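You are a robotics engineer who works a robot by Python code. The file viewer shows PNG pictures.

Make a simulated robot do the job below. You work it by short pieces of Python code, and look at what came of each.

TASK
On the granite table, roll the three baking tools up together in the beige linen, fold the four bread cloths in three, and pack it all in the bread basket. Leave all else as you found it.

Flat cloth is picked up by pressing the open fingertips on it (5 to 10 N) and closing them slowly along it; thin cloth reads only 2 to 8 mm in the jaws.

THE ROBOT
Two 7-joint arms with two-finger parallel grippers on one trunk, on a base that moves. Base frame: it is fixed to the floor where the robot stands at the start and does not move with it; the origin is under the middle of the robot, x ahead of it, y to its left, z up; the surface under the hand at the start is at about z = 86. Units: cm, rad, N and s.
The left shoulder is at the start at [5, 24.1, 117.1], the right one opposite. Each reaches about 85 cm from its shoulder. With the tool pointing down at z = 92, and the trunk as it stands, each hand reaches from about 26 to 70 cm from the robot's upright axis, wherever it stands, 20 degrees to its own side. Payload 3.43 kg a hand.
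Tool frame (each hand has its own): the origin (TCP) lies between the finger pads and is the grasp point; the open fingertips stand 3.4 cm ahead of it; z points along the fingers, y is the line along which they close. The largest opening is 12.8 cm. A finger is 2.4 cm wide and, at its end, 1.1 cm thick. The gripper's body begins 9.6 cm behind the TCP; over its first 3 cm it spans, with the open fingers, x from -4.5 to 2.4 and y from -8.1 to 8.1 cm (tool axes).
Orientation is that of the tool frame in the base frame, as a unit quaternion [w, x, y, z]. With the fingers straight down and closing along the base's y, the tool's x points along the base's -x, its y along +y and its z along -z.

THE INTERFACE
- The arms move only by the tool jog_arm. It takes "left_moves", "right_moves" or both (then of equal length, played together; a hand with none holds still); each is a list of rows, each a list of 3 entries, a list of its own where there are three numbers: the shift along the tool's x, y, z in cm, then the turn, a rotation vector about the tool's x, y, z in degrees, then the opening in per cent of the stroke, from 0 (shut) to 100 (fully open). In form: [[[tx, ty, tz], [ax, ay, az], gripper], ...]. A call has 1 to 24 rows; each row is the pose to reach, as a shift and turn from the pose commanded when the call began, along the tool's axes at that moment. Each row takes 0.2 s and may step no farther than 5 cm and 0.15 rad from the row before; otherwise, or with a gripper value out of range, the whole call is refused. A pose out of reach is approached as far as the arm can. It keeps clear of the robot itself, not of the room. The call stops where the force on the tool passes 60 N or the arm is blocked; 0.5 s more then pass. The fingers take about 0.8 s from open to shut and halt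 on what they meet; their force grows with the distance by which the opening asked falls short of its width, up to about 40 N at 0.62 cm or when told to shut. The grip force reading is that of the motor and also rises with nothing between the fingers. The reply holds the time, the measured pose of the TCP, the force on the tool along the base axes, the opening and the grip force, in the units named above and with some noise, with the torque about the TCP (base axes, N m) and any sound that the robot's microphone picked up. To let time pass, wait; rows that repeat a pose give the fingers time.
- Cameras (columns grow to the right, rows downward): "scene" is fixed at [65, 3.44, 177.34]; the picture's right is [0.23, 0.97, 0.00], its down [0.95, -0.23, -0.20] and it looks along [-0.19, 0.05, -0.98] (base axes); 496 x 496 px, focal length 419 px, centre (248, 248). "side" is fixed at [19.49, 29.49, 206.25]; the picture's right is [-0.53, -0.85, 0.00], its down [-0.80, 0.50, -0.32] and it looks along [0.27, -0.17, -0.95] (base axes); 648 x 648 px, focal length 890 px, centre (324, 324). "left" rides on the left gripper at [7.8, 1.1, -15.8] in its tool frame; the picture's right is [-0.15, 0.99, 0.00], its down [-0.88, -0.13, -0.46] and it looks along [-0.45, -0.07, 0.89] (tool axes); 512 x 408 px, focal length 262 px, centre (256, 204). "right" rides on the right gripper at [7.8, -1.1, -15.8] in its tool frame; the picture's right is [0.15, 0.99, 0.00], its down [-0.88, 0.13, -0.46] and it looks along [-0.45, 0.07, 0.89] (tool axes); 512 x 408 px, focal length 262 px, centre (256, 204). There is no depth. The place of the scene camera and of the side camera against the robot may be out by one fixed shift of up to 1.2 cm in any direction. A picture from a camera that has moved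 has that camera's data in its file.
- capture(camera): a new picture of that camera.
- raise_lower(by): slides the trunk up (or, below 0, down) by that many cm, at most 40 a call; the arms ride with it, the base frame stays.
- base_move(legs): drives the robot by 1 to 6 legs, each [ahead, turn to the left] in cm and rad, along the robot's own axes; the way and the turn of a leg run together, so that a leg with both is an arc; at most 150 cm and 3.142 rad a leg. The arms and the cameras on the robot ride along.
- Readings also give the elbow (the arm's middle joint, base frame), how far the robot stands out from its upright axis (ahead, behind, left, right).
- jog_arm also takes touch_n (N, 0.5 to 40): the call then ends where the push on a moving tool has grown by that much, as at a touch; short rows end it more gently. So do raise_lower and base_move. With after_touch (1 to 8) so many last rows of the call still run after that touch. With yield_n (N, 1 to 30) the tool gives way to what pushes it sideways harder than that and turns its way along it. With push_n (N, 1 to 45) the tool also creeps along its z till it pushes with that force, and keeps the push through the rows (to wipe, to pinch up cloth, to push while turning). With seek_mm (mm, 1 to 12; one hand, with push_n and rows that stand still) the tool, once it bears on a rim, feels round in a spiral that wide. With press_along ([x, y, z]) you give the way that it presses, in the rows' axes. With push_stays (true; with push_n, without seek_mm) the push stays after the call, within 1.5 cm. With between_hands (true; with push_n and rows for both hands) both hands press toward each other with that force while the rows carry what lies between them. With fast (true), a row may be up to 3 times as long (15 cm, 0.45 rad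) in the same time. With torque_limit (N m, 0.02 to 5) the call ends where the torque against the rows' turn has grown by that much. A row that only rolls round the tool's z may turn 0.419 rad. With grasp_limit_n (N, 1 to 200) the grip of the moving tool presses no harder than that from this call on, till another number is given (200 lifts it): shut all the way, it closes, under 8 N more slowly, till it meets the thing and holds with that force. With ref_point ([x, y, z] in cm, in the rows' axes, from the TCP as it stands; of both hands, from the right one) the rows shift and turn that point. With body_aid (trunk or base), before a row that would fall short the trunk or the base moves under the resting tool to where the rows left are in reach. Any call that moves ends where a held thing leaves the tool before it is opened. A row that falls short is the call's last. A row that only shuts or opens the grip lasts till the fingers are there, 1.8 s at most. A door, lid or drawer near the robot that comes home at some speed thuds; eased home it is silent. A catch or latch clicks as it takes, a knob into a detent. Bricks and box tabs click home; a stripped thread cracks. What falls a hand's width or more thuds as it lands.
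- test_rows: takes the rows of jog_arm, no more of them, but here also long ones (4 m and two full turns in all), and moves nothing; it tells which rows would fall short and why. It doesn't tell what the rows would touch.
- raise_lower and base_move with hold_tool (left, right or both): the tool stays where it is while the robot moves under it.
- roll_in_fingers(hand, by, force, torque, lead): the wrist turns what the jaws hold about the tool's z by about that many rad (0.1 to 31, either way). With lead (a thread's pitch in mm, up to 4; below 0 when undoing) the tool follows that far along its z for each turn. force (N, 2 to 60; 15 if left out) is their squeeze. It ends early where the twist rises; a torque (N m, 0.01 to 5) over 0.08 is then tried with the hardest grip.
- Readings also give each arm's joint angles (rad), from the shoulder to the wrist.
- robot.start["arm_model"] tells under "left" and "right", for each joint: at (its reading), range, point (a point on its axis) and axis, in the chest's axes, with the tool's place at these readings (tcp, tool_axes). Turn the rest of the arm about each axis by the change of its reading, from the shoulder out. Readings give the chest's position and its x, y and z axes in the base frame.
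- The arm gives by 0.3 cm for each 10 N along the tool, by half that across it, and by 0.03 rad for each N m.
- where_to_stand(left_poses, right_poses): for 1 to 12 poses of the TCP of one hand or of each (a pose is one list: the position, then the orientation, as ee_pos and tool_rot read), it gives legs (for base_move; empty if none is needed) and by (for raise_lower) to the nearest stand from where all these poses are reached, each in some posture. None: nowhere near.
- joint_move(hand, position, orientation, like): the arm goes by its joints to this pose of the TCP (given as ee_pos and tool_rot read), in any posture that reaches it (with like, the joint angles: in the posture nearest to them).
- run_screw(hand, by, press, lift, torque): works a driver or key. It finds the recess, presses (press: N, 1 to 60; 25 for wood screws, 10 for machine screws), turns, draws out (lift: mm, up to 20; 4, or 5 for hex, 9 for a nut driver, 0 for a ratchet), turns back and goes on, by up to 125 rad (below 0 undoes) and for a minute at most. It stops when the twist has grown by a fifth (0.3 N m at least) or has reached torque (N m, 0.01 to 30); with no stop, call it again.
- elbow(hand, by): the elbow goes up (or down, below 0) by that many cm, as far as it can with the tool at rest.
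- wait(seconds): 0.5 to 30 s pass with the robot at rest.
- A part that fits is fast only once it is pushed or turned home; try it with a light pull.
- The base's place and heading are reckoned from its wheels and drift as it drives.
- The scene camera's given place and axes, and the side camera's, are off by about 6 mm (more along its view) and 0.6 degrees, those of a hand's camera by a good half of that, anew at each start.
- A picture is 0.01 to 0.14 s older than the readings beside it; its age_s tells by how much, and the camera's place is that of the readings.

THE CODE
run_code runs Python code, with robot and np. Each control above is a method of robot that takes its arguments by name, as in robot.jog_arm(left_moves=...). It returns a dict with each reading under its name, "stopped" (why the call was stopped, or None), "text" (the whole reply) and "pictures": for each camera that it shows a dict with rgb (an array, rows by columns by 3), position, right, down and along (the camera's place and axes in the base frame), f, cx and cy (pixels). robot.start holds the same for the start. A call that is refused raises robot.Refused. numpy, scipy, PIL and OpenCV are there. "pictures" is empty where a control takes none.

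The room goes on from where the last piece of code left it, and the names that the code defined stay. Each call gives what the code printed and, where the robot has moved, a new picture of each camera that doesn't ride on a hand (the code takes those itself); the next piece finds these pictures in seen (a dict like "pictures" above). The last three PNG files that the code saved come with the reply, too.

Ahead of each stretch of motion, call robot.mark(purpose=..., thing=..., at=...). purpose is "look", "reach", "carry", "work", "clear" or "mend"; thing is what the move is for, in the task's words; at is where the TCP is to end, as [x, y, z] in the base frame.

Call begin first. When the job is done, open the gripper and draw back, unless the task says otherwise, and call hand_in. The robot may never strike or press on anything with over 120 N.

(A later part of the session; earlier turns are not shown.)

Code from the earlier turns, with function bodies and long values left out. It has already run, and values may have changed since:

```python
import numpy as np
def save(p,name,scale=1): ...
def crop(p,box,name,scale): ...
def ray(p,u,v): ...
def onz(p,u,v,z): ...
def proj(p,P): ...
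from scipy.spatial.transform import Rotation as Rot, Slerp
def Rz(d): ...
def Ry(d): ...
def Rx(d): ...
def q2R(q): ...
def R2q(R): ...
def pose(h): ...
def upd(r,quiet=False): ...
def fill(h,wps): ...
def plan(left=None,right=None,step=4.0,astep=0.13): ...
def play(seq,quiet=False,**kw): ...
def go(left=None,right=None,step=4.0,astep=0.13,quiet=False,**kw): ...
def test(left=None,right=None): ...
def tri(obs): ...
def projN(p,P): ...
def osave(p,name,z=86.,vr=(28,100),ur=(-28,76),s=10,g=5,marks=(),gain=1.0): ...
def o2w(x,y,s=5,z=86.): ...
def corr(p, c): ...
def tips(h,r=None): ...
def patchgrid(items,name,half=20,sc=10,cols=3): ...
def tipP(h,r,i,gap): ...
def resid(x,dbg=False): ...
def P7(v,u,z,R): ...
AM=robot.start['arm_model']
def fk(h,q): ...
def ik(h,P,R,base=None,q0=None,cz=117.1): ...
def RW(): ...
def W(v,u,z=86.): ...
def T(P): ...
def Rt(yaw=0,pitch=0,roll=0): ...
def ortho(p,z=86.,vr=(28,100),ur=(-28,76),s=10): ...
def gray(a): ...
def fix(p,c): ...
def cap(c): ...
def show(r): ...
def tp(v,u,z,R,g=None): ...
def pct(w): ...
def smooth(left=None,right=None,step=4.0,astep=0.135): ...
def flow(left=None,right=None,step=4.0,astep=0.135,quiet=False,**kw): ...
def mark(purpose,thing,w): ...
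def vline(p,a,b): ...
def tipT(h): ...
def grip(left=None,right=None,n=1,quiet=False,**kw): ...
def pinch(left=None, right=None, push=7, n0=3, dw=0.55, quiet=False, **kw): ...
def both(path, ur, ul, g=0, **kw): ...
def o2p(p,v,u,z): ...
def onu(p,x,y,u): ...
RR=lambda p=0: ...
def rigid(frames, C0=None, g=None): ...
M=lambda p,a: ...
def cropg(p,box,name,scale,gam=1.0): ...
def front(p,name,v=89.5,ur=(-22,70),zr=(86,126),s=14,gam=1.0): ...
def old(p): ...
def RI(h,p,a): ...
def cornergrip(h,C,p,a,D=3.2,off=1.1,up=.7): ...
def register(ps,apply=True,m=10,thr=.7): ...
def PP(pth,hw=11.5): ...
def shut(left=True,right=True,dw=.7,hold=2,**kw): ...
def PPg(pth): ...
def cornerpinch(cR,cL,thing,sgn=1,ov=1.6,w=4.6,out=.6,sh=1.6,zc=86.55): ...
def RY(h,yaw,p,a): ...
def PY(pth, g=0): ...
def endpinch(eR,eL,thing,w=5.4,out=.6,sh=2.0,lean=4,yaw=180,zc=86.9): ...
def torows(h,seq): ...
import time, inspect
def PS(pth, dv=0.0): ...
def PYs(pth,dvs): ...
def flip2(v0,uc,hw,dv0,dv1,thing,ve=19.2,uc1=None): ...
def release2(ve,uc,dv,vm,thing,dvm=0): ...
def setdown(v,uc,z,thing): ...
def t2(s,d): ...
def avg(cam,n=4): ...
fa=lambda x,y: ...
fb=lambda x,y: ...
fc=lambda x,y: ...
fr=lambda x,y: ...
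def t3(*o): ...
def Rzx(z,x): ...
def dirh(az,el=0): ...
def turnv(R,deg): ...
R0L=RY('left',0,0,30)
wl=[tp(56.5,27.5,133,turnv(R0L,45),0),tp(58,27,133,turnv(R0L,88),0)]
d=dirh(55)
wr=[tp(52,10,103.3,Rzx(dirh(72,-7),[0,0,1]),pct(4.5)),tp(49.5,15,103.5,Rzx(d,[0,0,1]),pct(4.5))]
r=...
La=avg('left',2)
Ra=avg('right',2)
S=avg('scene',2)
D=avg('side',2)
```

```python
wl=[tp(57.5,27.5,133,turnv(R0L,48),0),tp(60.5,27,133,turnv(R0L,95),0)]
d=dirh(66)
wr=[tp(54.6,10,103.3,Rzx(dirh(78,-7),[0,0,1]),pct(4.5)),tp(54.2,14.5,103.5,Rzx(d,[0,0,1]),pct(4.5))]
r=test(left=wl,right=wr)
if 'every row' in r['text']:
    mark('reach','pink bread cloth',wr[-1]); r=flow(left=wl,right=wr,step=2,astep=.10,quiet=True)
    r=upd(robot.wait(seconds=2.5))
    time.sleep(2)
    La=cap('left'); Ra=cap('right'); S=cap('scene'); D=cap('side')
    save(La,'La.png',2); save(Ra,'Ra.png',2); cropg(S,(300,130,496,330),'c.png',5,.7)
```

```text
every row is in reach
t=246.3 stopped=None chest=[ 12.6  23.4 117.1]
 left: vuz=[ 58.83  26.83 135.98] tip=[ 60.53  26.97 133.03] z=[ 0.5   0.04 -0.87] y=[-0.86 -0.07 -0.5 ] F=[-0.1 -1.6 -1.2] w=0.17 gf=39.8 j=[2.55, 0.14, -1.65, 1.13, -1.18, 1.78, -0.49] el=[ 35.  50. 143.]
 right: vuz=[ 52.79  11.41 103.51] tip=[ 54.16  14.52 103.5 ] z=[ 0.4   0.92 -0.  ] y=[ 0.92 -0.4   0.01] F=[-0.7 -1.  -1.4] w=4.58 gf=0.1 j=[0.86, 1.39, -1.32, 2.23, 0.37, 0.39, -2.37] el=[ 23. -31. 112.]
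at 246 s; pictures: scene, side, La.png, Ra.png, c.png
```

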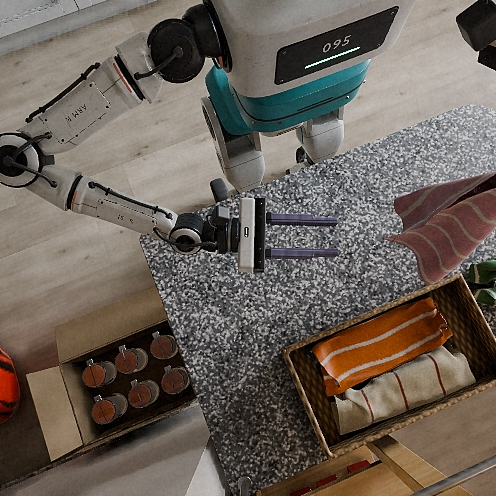

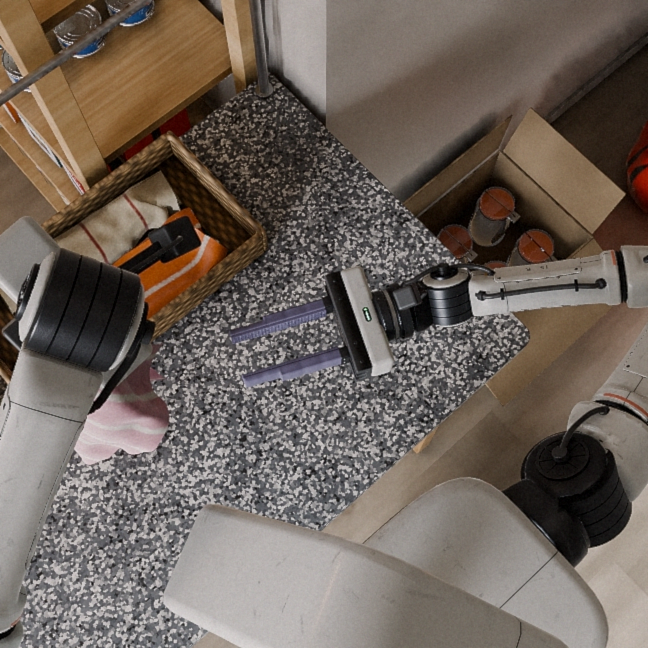

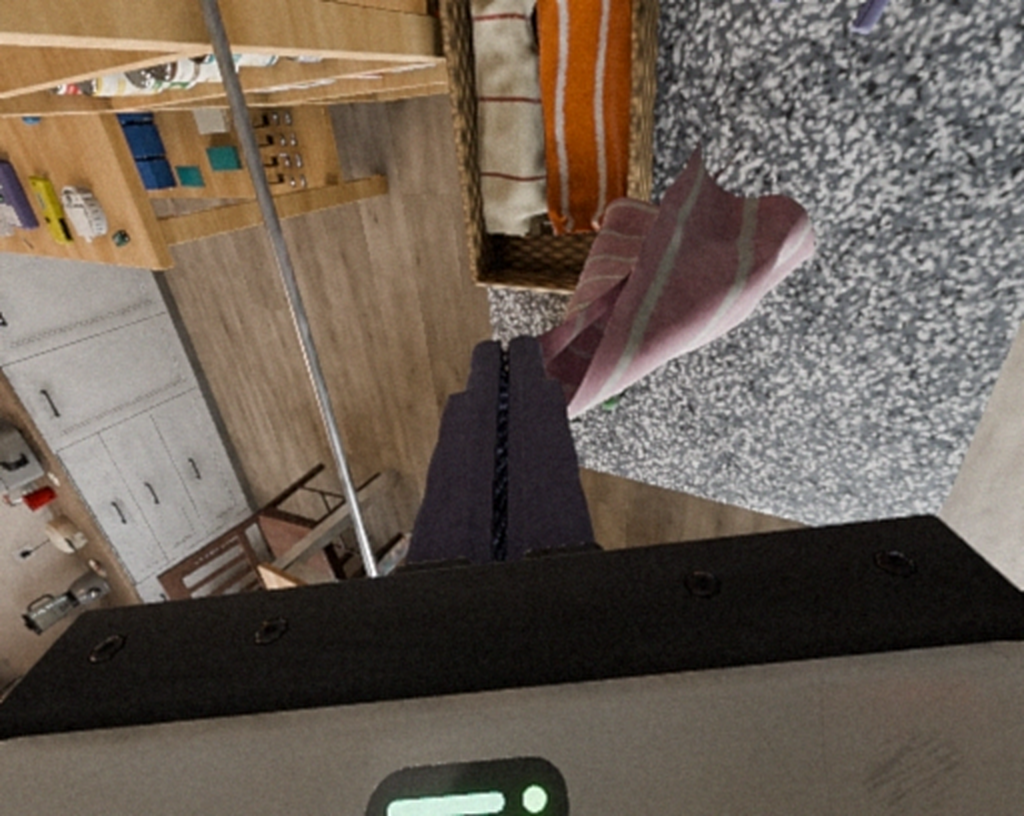

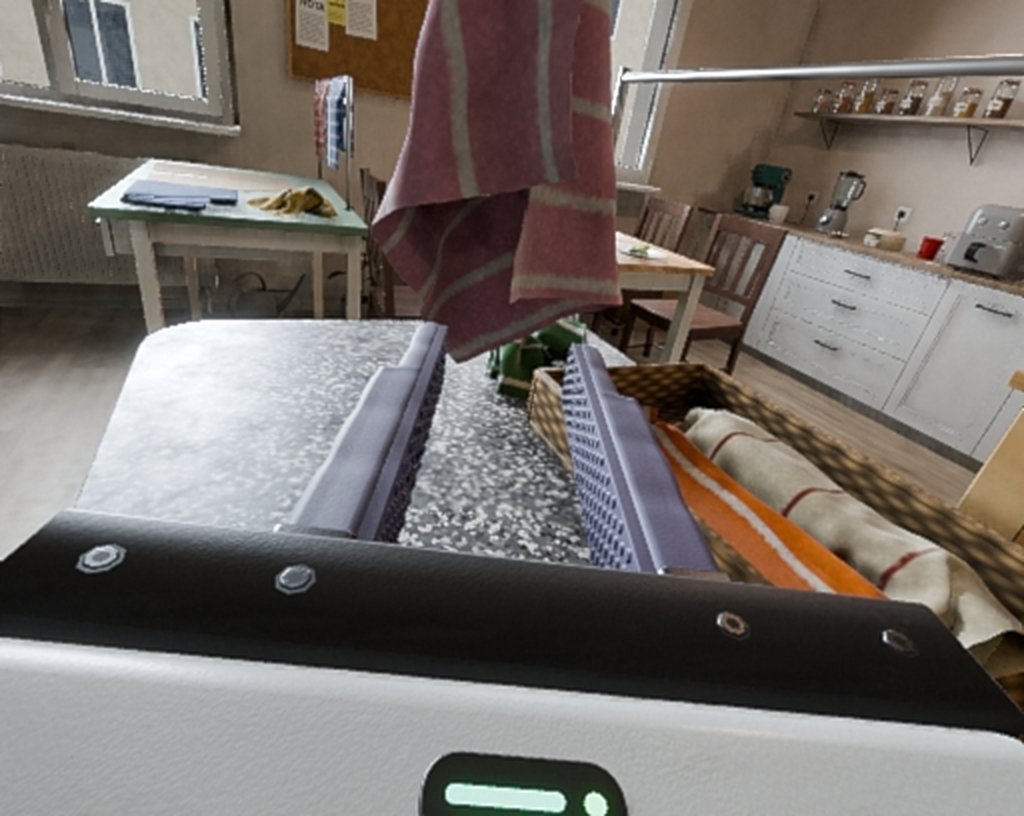

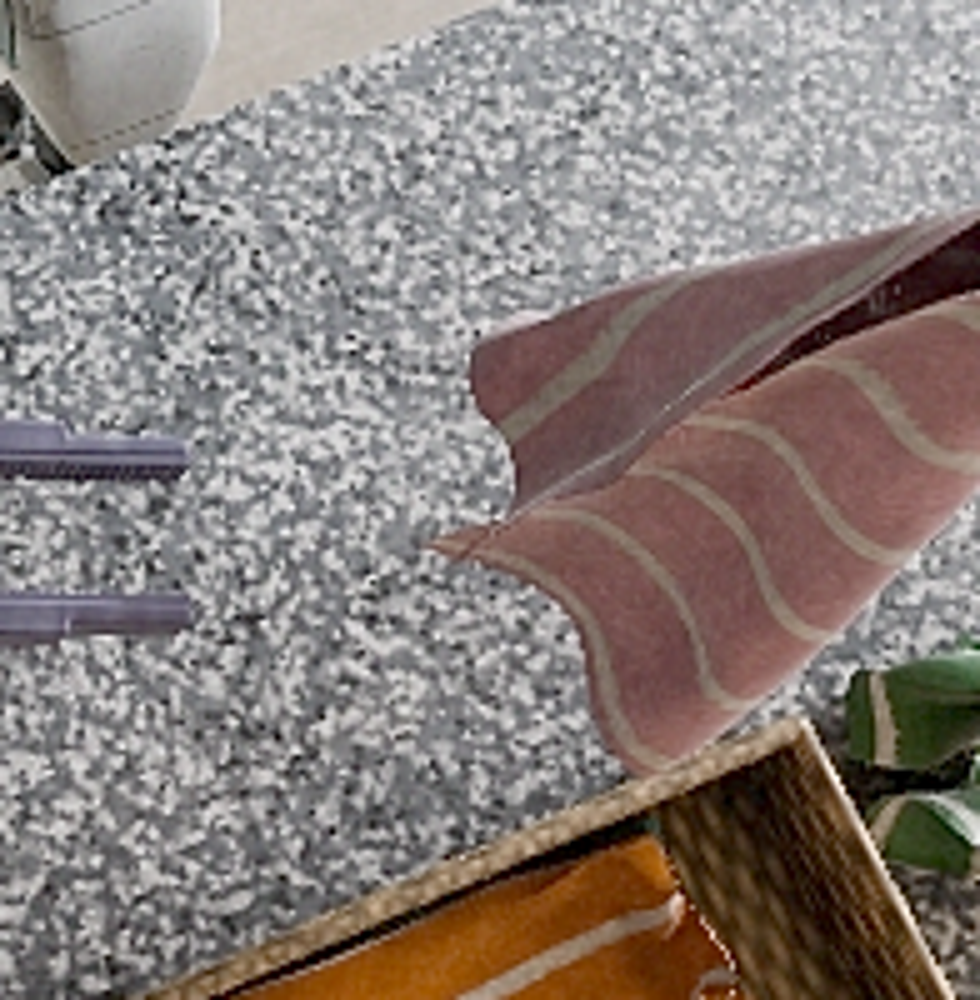

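```python
fc=lambda x,y:(S,300+x/5,130+y/5); fr=lambda x,y:(Ra,x/2,y/2); fl=lambda x,y:(La,x/2,y/2)
print('C2',t3(fr(510,302),fc(428,545)))
print('C1',t3(fr(577,176),fc(465,560),fl(699,145)))
print('edge stripe2',t3(fr(528,196),fc(530,512)))
for q in [(480,565),(530,585),(570,620),(590,680)]:
    best=min(((np.abs(tri([fr(x,302),fc(*q)])[1]).sum(),x) for x in range(510,622,2))); print(q,best,t3(fr(best[1],302),fc(*q)))
cropg(Ra,(180,40,330,200),'a.png',6,.8)
```

```text
C2 (array([ 57.7,  22.4, 103.5]), [[0.3, 0.1], [0.0, -0.2]])
C1 (array([ 59.2,  20.9, 110. ]), [[-1.9, 0.6], [0.7, -0.6], [-1.4, -1.7]])
edge stripe2 (array([ 58.5,  24. , 108.7]), [[-0.3, -0.1], [-0.0, 0.2]])
(480, 565) (np.float64(0.0), 520) (array([ 59.1,  24. , 103. ]), [[0.0, 0.0], [0.0, -0.0]])
(530, 585) (np.float64(0.0), 528) (array([ 60.4,  25.5, 102.5]), [[0.0, 0.0], [0.0, -0.0]])
(570, 620) (np.float64(0.1), 546) (array([ 62.1,  26.4, 102.3]), [[-0.1, -0.0], [-0.0, 0.0]])
(590, 680) (np.float64(0.2), 580) (array([ 64.4,  26. , 102.5]), [[-0.1, -0.0], [-0.0, 0.1]])
at 246 s; pictures: a.png
```

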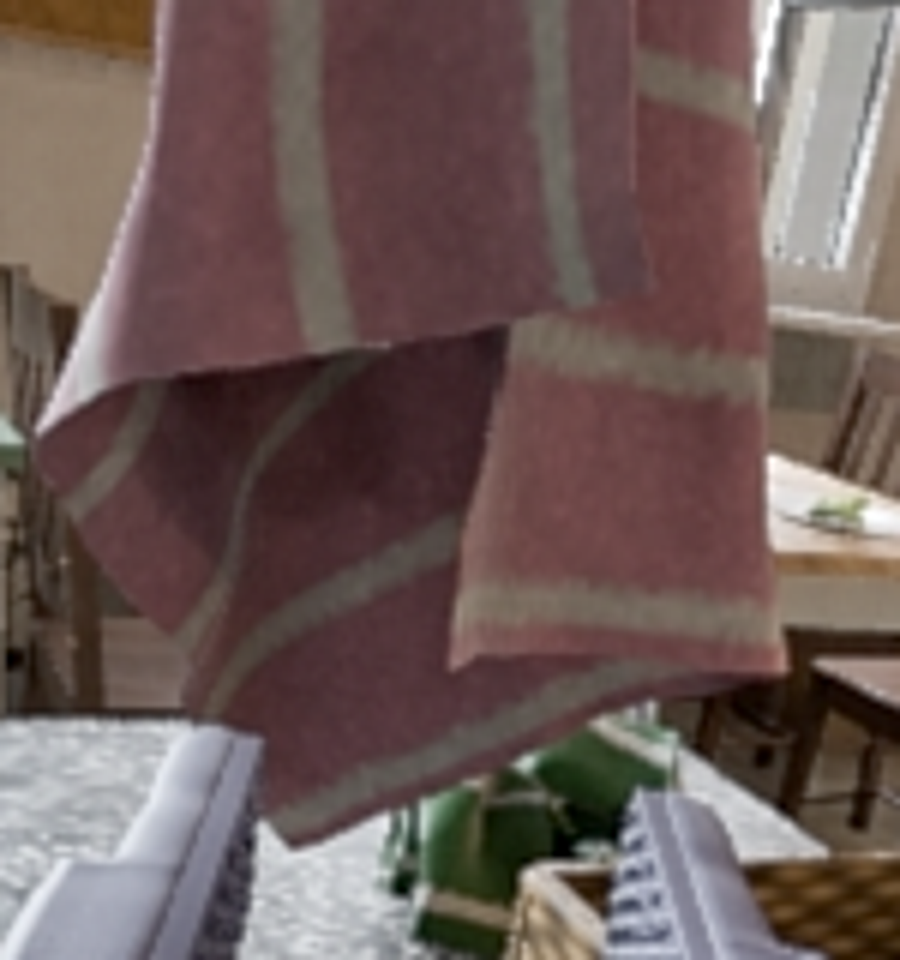

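```python
d=dirh(62,-4); Rg=Rzx(d,[0,0,1]); tg=np.array([59.7,24.8,103.8])
wr=[tp(*(tg-5*d),Rg,pct(4.2)),tp(*tg,Rg,pct(3.6))]
def spread(Ms,phis,hl,RLs,zRs):
    wl=[];wr=[]
    for M,ph,h,RL_,zR in zip(Ms,phis,hl,RLs,zRs):
        e=np.array([0,np.sin(np.radians(ph)),np.cos(np.radians(ph))])
        wl.append(tp(*(np.array(M)+h*e),RL_,0)); wr.append(tp(*(np.array(M)-h*e),Rzx(zR,e) if not isinstance(zR,np.ndarray) or zR.ndim==1 else zR,0))
    return dict(left=wl,right=wr)
SP=spread([(56.5,23.5,119.5),(50,21,120),(42,20,118.5)],[35,65,93],[13.8,13.7,13.7],[turnv(R0L,60),turnv(R0L,25),RI('left',12,30)],[(.55,.68,-.48),(.48,.38,-.78),RY('right',90,20,10)])
cl=(pose('left')[0],pose('left')[1],0)
r=test(left=[cl,cl]+SP['left'],right=wr+SP['right'])
if 'every row' in r['text']:
    mark('reach','pink bread cloth',wr[-1]); flow(right=wr,step=[2,1.5],quiet=True)
    r=shut(left=False,dw=1.0,hold=1)
    La=cap('left'); Ra=cap('right'); S=cap('scene')
    save(La,'La.png',2); save(Ra,'Ra.png',2); cropg(S,(300,130,496,330),'c.png',5,.7)
```

```text
right hand would fall short: row 4, 5 (row 4: joint 3, 7 at its end (1 is at the shoulder); short by 9.0 cm and 0.419 rad; another posture of the arm reaches the last pose; with body_aid the robot looks for a place from which the rows are in reach)
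at 246 s; pictures: scene, side
```

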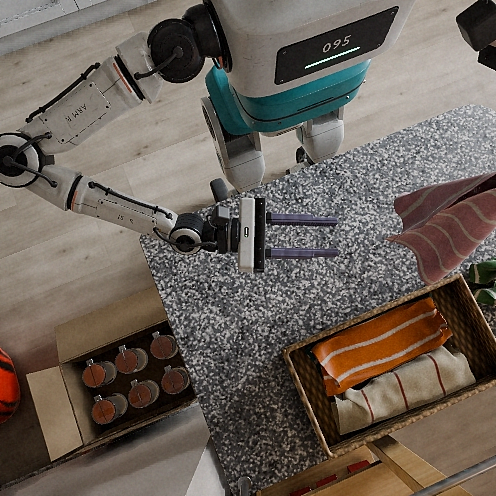

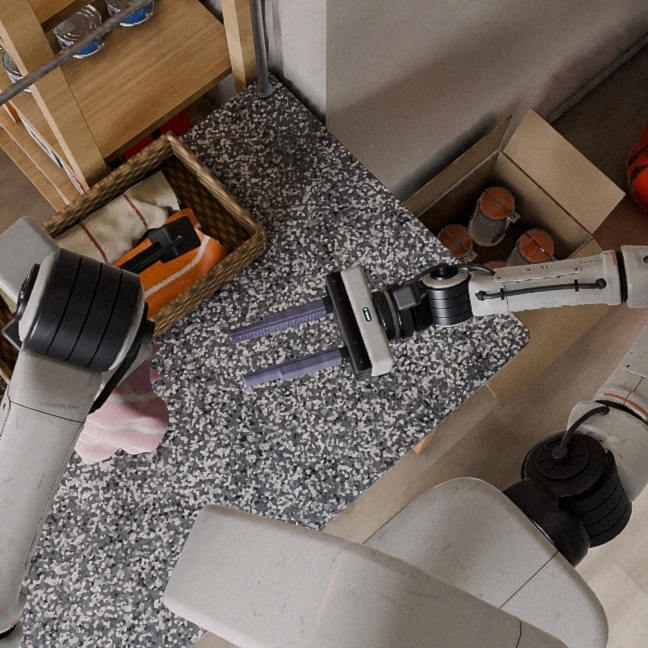

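```python
print(np.round(AM['right']['range'],2).tolist())
def ikpath(h,ws):
    q=None
    for w in ws:
        q,e=ik(h,w[0],w[1],q0=q); print(q.tolist(),e)
ikpath('right',wr+SP['right'])
for az,el in[(70,-8),(74,-12)]:
    d=dirh(az,el); Rg=Rzx(d,[0,0,1]); wr=[tp(*(tg-5*d),Rg,pct(4.2)),tp(*tg,Rg,pct(3.6))]
    SP=spread([(57,23.5,119.3),(51,21,119.5),(42,20,118.5)],[30,62,93],[13.8,13.7,13.7],[turnv(R0L,60),turnv(R0L,25),RI('left',12,30)],[(.25,.8,-.55),(.3,.45,-.82),RY('right',90,20,10)])
    ikpath('right',wr+SP['right']); r=test(left=[cl,cl]+SP['left'],right=wr+SP['right'])
```

```text
[[-1.15, 2.97], [-0.4, 2.57], [-2.57, 2.57], [0.03, 2.51], [-2.86, 2.86], [-2.01, 2.01], [-3.0, 3.0]]
[0.92, 1.18, -1.28, 2.27, 0.39, 0.02, -2.35] 0.0
[0.95, 0.99, -1.28, 2.18, 0.38, -0.09, -2.36] 0.0
[1.79, 1.27, -1.62, 2.45, 1.28, -0.62, -2.99] 0.03
[1.4, 0.72, -0.45, 2.41, 1.66, -2.0, -2.99] 2.3
[1.96, 0.78, -0.77, 2.24, 2.15, -2.0, -2.99] 2.04
[1.47, 1.16, -1.77, 2.14, 0.15, 0.23, -1.96] 0.0
[1.39, 1.0, -1.69, 2.08, 0.17, 0.12, -1.98] 0.0
[2.53, 0.92, -2.56, 2.12, -0.21, 0.43, -1.31] 0.0
[2.96, 0.97, -2.46, 2.19, -0.77, 0.97, -0.64] 0.0
[2.96, 0.96, -1.95, 2.2, -0.76, 1.5, -0.41] 0.0
every row is in reach
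[1.68, 1.12, -1.92, 2.08, -0.01, 0.33, -1.73] 0.01
[1.59, 0.96, -1.85, 2.03, 0.02, 0.22, -1.75] 0.0
[2.52, 0.93, -2.54, 2.12, -0.24, 0.44, -1.29] 0.0
[2.96, 0.97, -2.46, 2.19, -0.77, 0.97, -0.64] 0.0
[2.96, 0.96, -1.95, 2.2, -0.76, 1.5, -0.41] 0.0
every row is in reach
at 246 s; pictures: scene, side
```

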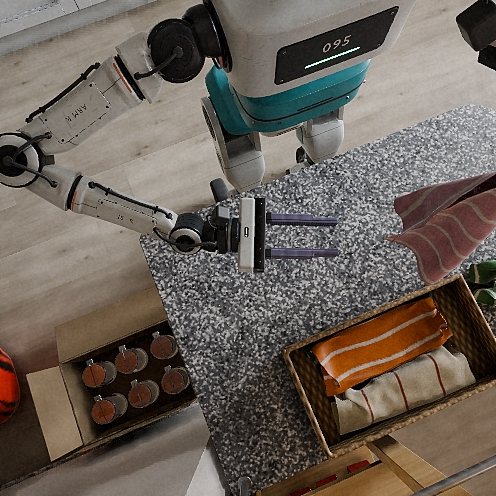

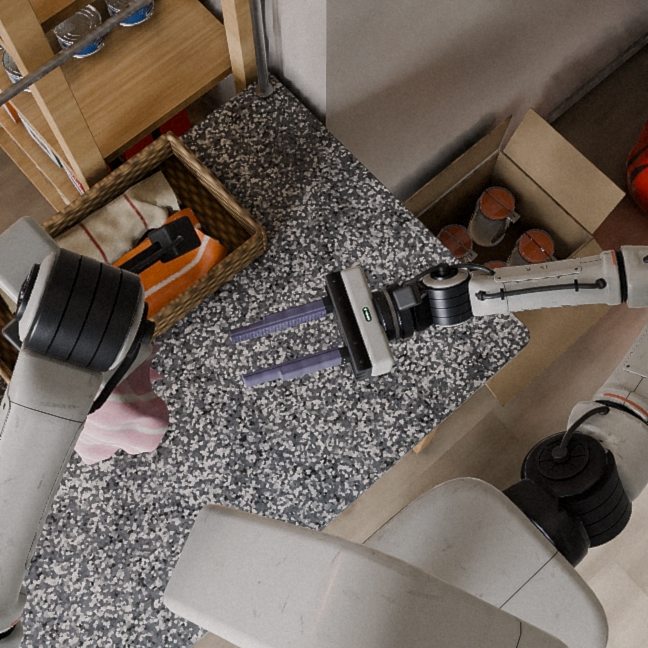

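```python
d=dirh(71,-8); Rg=Rzx(d,[0,0,1]); tg=np.array([59.3,25.0,103.6]); wr=[tp(*(tg-5*d),Rg,pct(4.3)),tp(*tg,Rg,pct(4.0))]
mark('reach','pink bread cloth',wr[-1]); flow(right=wr,step=[2,1.5],quiet=True)
r=shut(left=False,dw=1.0,hold=1)
La=cap('left'); Ra=cap('right'); S=cap('scene')
save(La,'La.png',2); save(Ra,'Ra.png',2); cropg(S,(300,130,496,330),'c.png',5,.7)
```

```text
t=250.5 stopped=None chest=[ 12.6  23.4 117.1]
 left: vuz=[ 58.81  26.8  135.99] tip=[ 60.5   26.94 133.04] z=[ 0.5   0.04 -0.87] y=[-0.86 -0.07 -0.5 ] F=[ 0.1 -1.8 -1.5] w=0.17 gf=40.4 j=[2.55, 0.14, -1.65, 1.13, -1.18, 1.78, -0.49] el=[ 35.  50. 143.]
 right: vuz=[ 58.19  21.85 104.1 ] tip=[ 59.29  25.03 103.63] z=[ 0.32  0.94 -0.14] y=[ 0.95 -0.33 -0.  ] F=[ 0.7 -2.9 -1.9] w=0.17 gf=39.9 j=[1.36, 1.0, -1.66, 2.08, 0.03, 0.13, -1.86] el=[ 36. -26. 113.]
  >> right joints allow a turn about the tool's z of: [5.934, -2.269]
at 251 s; pictures: scene, side, La.png, Ra.png, c.png
```

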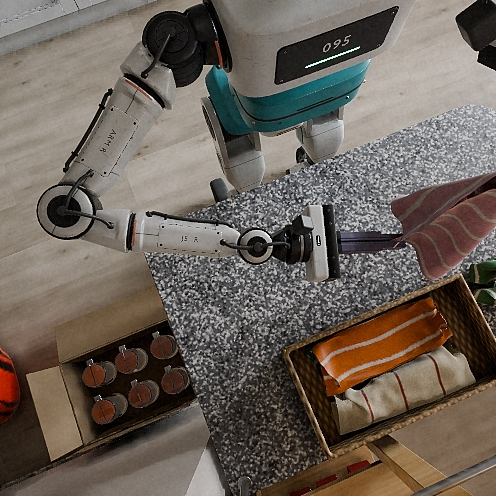

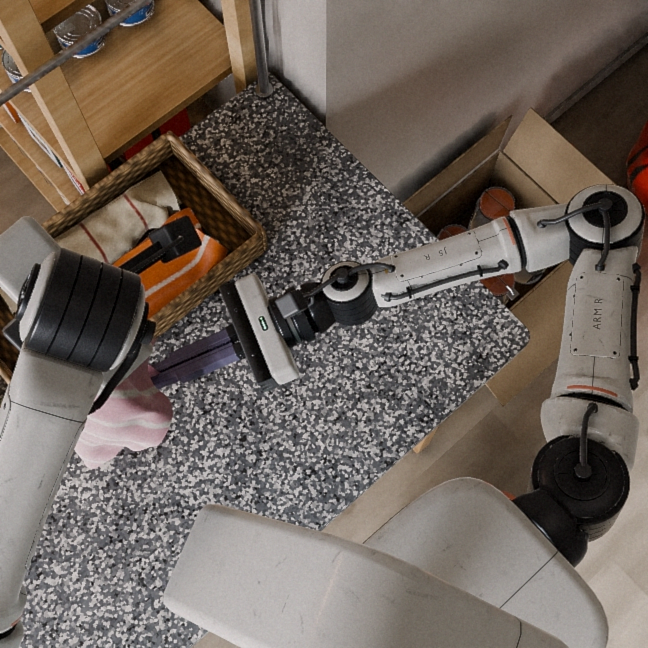

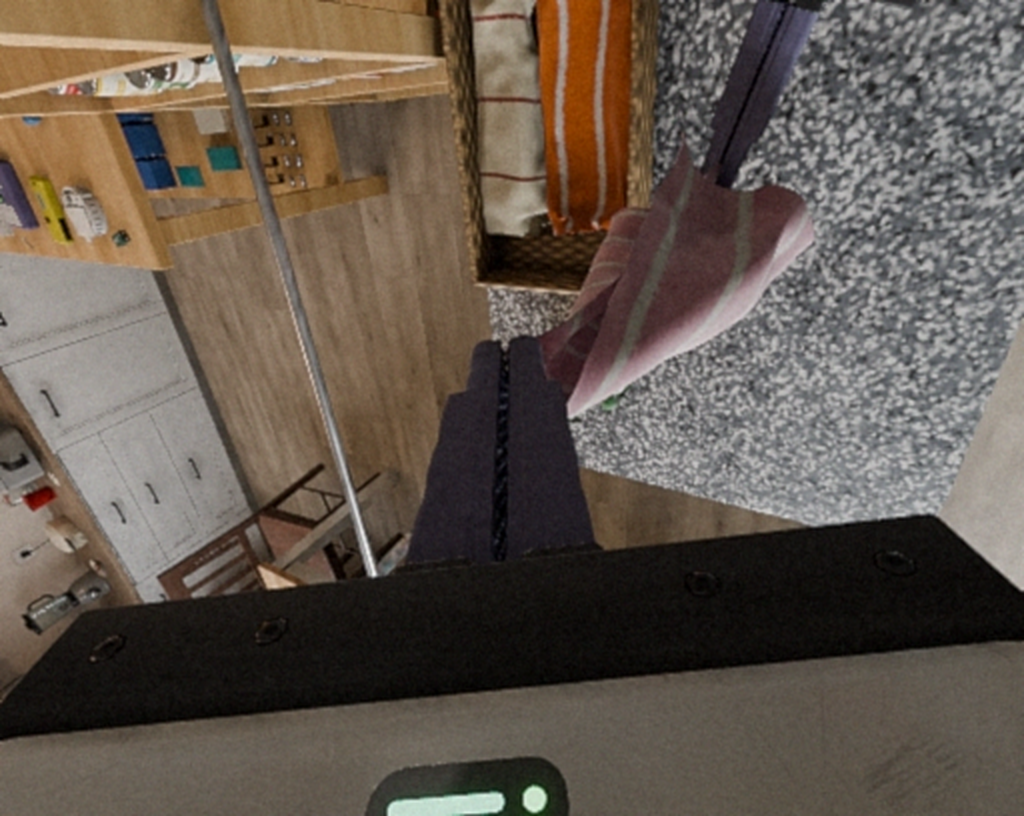

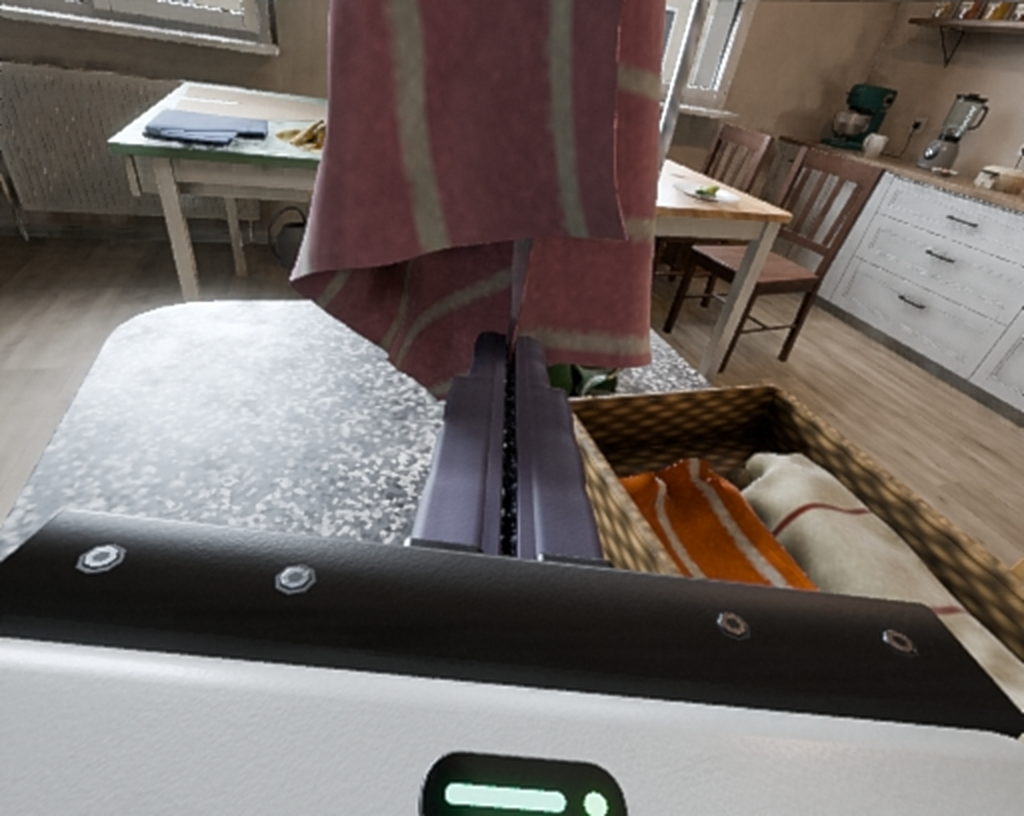

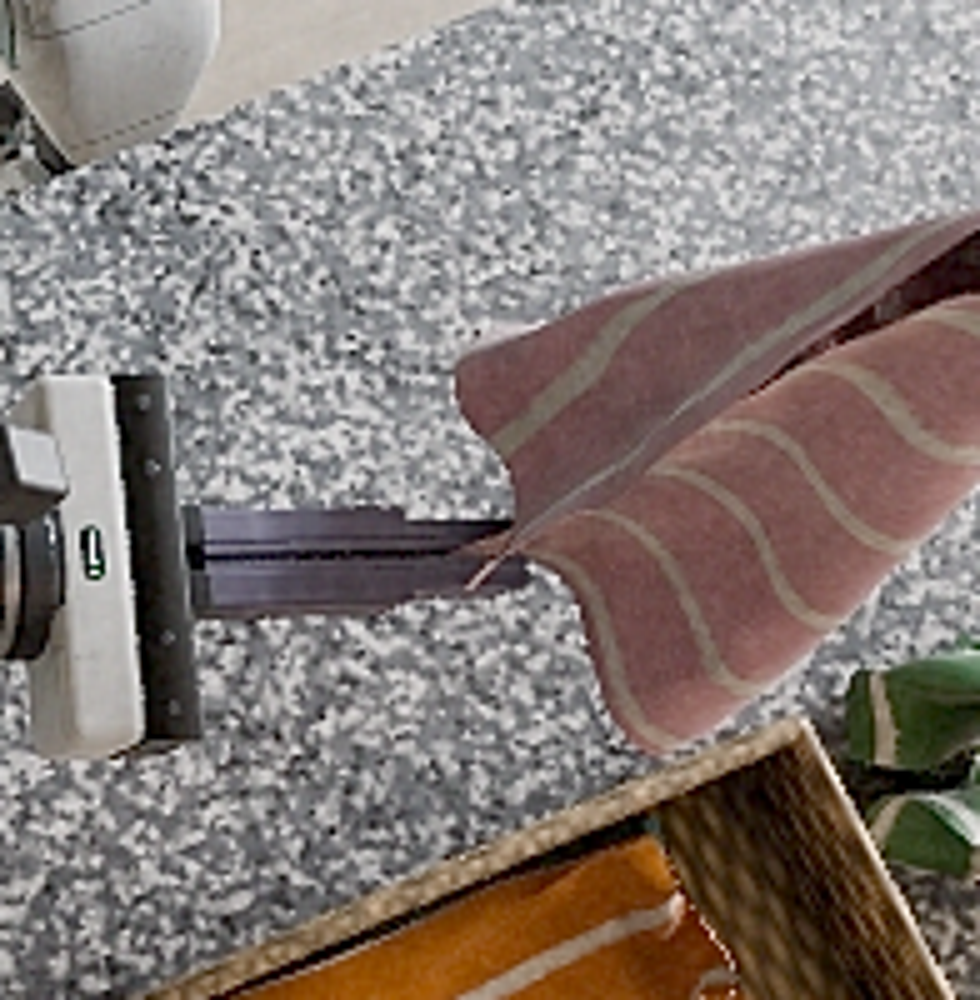

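```python
SP=spread([(57,23.5,119.3),(51,21,119.5),(42,20,118.5)],[30,62,93],[13.8,13.7,13.7],[turnv(R0L,32),turnv(R0L,12),RI('left',12,30)],[(.25,.8,-.55),(.3,.45,-.82),RY('right',90,20,10)])
SP['left']=[tp(58,28,132.6,turnv(R0L,62),0)]+SP['left']; SP['right']=[tp(60,22,104.6,Rzx(dirh(73,-18),[0,.2,1]),0)]+SP['right']
r=test(**SP)
if 'every row' in r['text']:
    mark('work','pink bread cloth',SP['right'][-1]); r=flow(**SP,step=2.6,astep=.13)
    time.sleep(2)
    La=cap('left'); Ra=cap('right'); S=cap('scene')
    save(La,'La.png',2); save(Ra,'Ra.png',2); crop(S,(230,70,480,270),'S.png',4)
```

```text
every row is in reach
t=254.8 stopped=None chest=[ 12.7  23.4 117. ]
 left: vuz=[ 41.43  35.29 120.67] tip=[ 42.04  33.6  117.78] z=[ 0.18 -0.5  -0.85] y=[ 0.1   0.87 -0.49] F=[ 3.3 -0.3  1.5] w=0.17 gf=40.0 j=[2.11, 1.03, -1.18, 2.22, -0.88, 1.47, -1.77] el=[ 32.  73. 127.]
 right: vuz=[ 40.88   5.61 122.25] tip=[ 42.02   6.2  119.1 ] z=[ 0.34  0.17 -0.93] y=[ 0.94 -0.01  0.34] F=[ 0.9 -0.8  0. ] w=0.17 gf=40.0 j=[2.94, 0.96, -1.93, 2.2, -0.76, 1.5, -0.4] el=[ 22. -25. 136.]
  >> left joints allow a turn about the tool's z of: [1.571, -5.061] | right joints allow a turn about the tool's z of: [3.316, -2.793]
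at 257 s; pictures: scene, side, La.png, Ra.png, S.png
```

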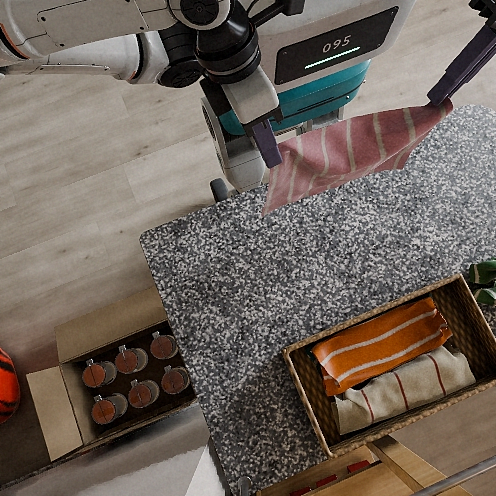

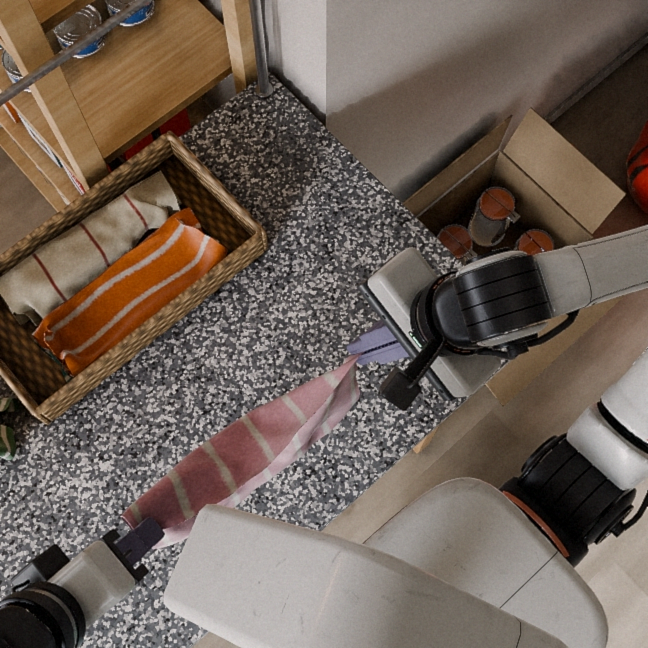

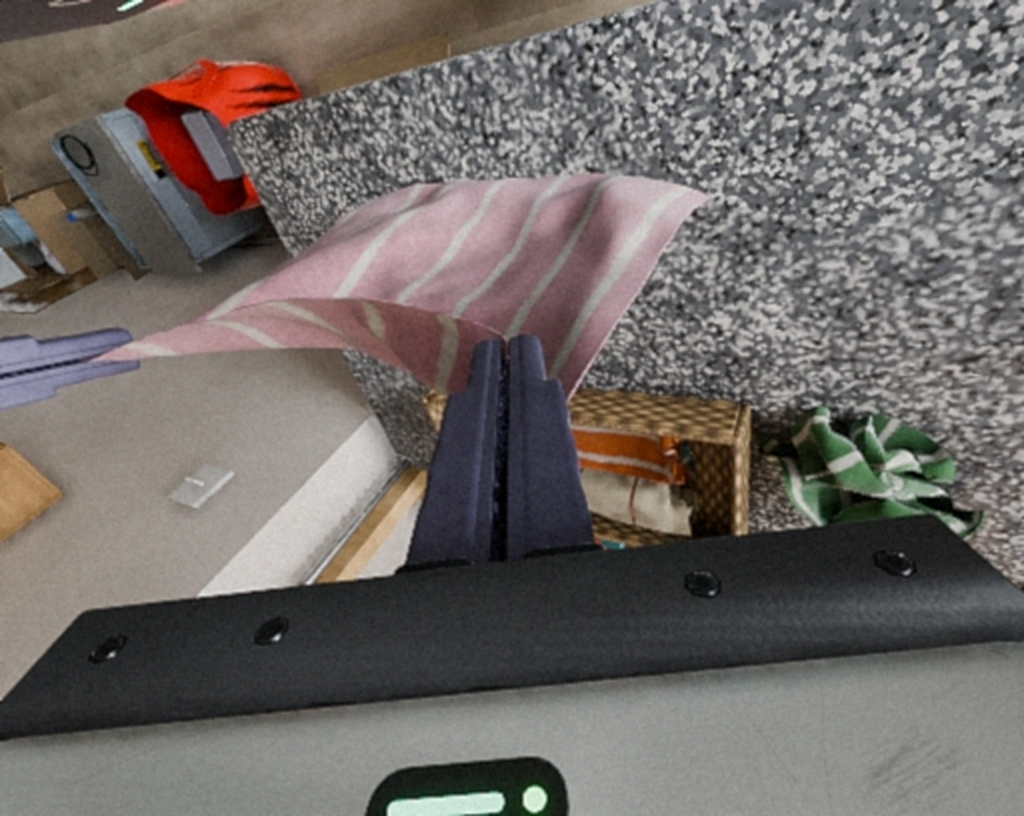

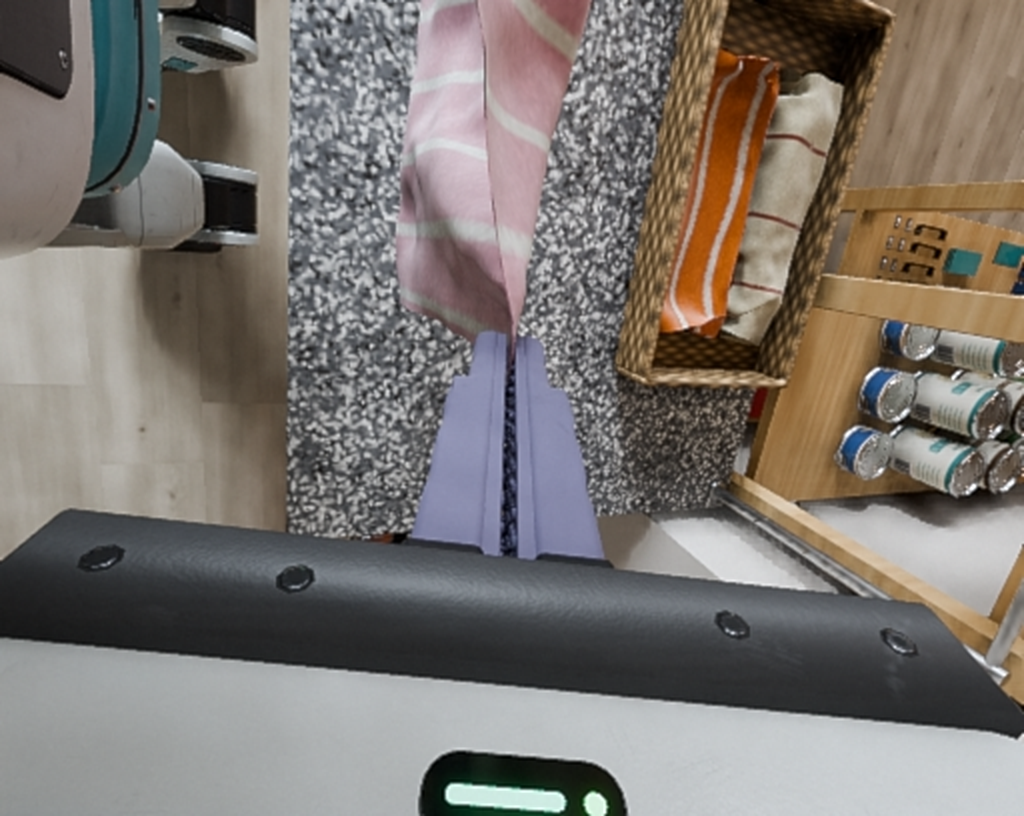

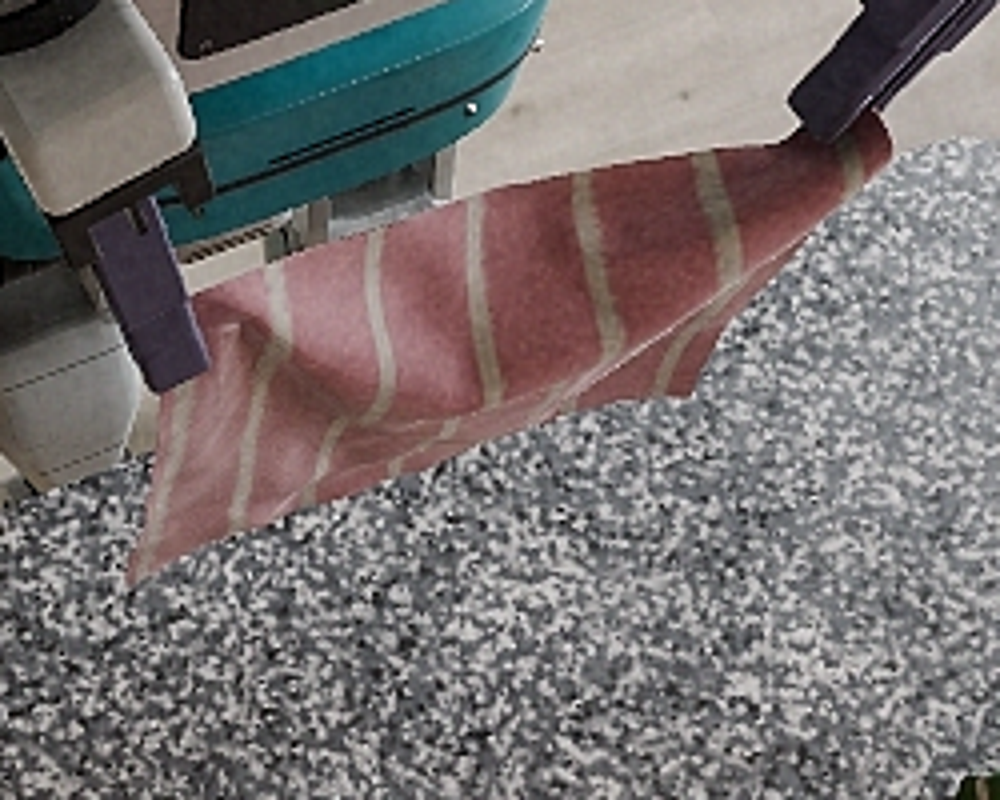

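```python
fc=lambda x,y:(S,230+x/4,70+y/4); fr=lambda x,y:(Ra,x/2,y/2); fl=lambda x,y:(La,x/2,y/2)
print('BL',t3(fl(708,197),fc(692,397)))
print('BR',t3(fr(402,305),fc(127,587)))
for a,b in [((215,320),(275,262)),((278,302),(375,230)),((368,303),(475,197)),((452,318),(582,172))]: print(t3(fl(*a),fc(*b)))
```

```text
BL (array([44.6, 36.2, 94. ]), [[0.4, 0.4], [-0.3, -0.1]])
BR (array([42.5,  4.7, 92.8]), [[0.3, -0.5], [-0.4, -0.1]])
(array([ 40.1,  12.3, 117. ]), [[-9.8, -6.7], [5.5, 5.7]])
(array([ 39.7,  17. , 115.6]), [[-9.2, -7.1], [5.3, 5.0]])
(array([ 39.9,  22.2, 114.4]), [[-13.4, -11.7], [8.6, 6.4]])
(array([ 40.5,  27.2, 114.2]), [[-15.2, -14.6], [10.6, 5.9]])
at 257 s; pictures: none, as the robot has not moved
```

```python
def PN(pth,ur=6.2,ul=33.7):  # (vL,zL,pitchL,vR,zR,pitchR[,du])
    return dict(left=[tp(q[0],ul+(q[6] if len(q)>6 else 0),q[1],RI('left',q[2],30),0) for q in pth],right=[tp(q[3],ur+(q[6] if len(q)>6 else 0),q[4],RY('right',90,q[5],10),0) for q in pth])
P=PN([(42.5,110.6,11,43.3,113,20,-.8),(47.5,106,9,48.5,108.4,22,-1.2),(54,100.4,5,55.2,102.6,25,-1.2),(59.5,95.8,2,60.8,97.6,28,-1.2)])
P2=PN([(53,87.6,0,55.5,87.8,38,-1.2)])
r=test(left=P['left']+P2['left'],right=P['right']+P2['right'])
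if 'every row' in r['text']:
    mark('work','pink bread cloth',P['right'][-1]); r=flow(**P,step=2.4)
    S=cap('scene'); La=cap('left'); Ra=cap('right'); D=cap('side')
    osave(S,'So.png',86.3,s=18,vr=(32,72),ur=(-4,44)); save(La,'La.png',1.5); save(Ra,'Ra.png',1.5)
```

```text
every row is in reach
t=259.7 stopped=None chest=[ 12.6  23.4 117. ]
 left: vuz=[59.48 34.25 98.8 ] tip=[59.59 32.54 95.86] z=[ 0.03 -0.5  -0.86] y=[ 0.02  0.86 -0.5 ] F=[ 0.3 -0.2  0. ] w=0.17 gf=40.0 j=[1.6, 0.85, -1.55, 1.8, -1.25, 1.17, -2.25] el=[ 40.  69. 118.]
 right: vuz=[ 59.21   4.56 100.55] tip=[60.78  5.15 97.59] z=[ 0.46  0.17 -0.87] y=[0.88 0.01 0.47] F=[ 0.7 -0.2  0.1] w=0.17 gf=39.9 j=[2.14, 0.97, -2.07, 2.21, -1.74, 1.03, -0.34] el=[ 34. -25. 126.]
  >> left joints allow a turn about the tool's z of: [0.698, -5.76] | right joints allow a turn about the tool's z of: [3.316, -2.618]
at 260 s; pictures: scene, side, So.png, La.png, Ra.png
```

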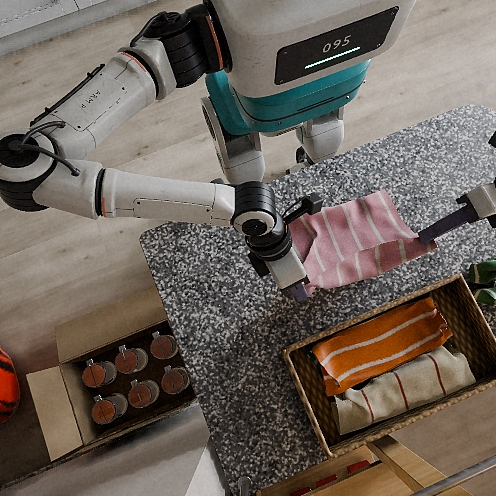

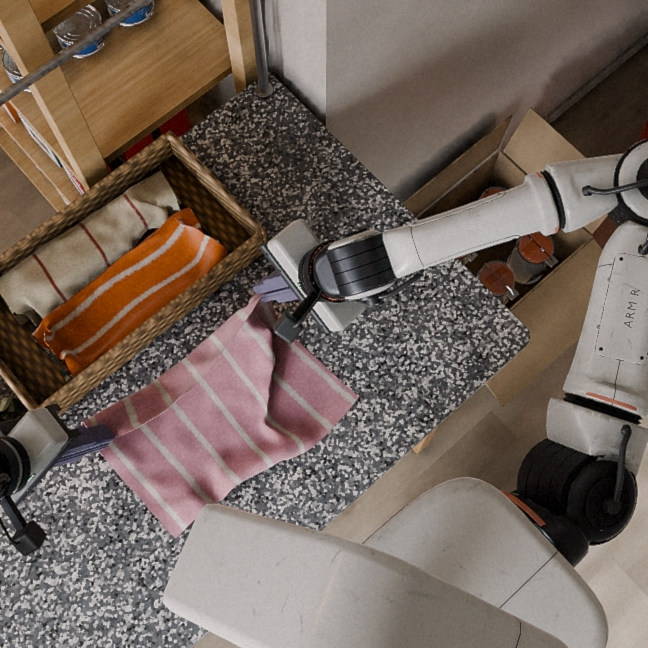

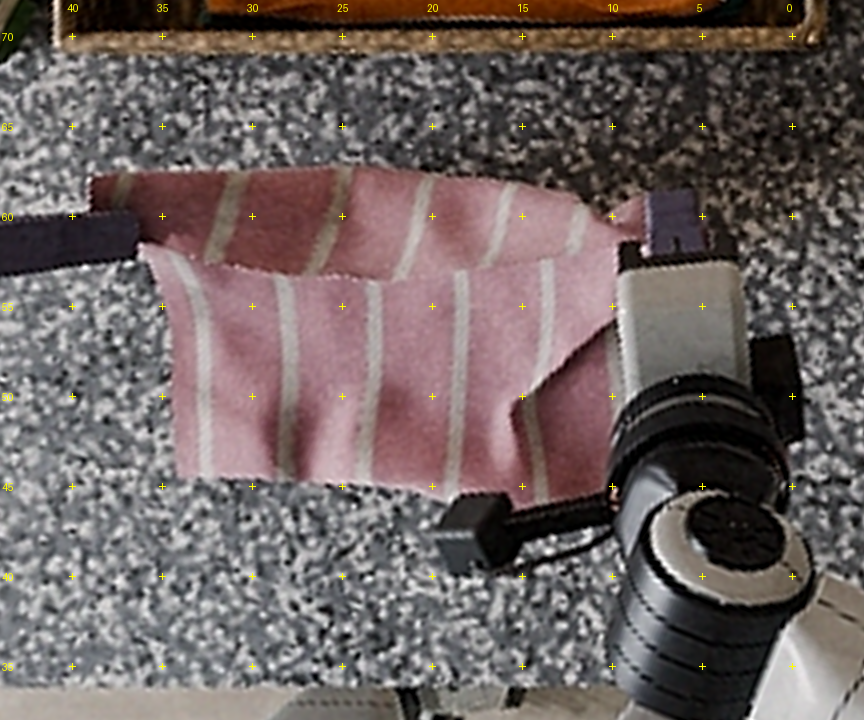

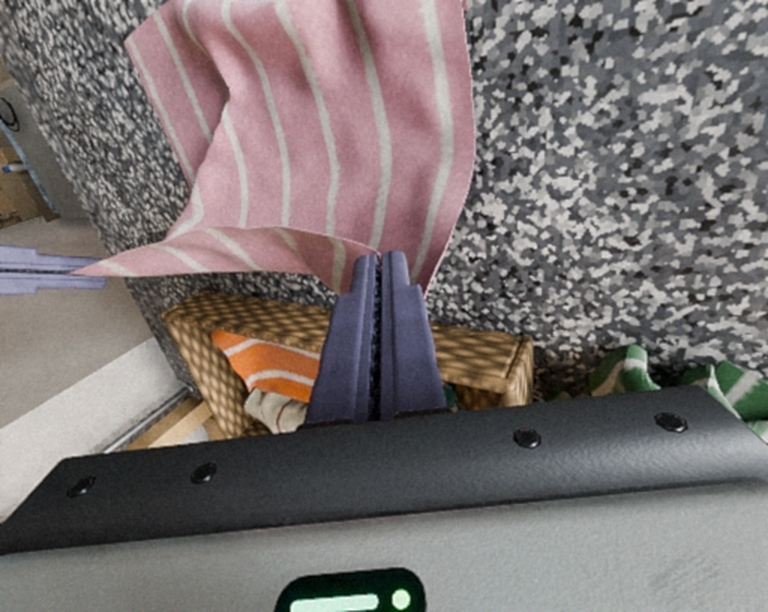

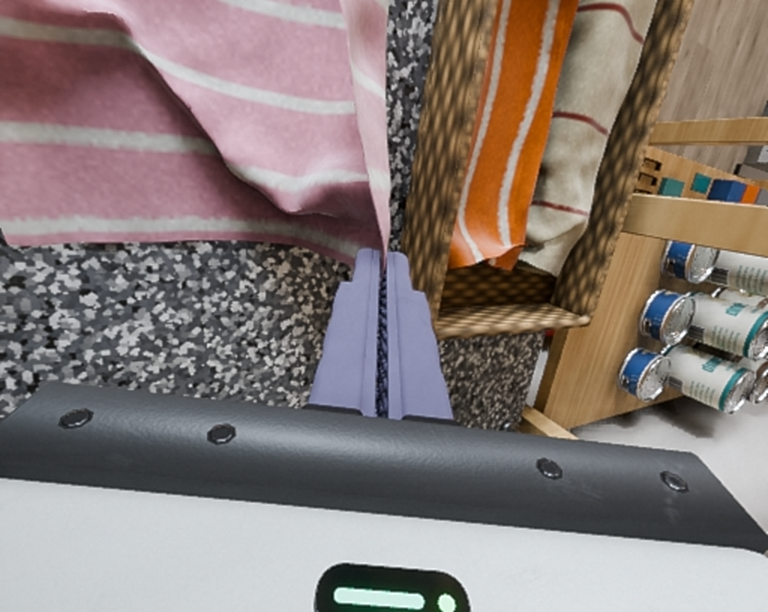

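```python
osave(D,'Do.png',86.3,s=22,vr=(36,70),ur=(-4,42),g=2); save(Ra,'Ra.png',2)
```

```text
at 260 s; pictures: Do.png, Ra.png
```

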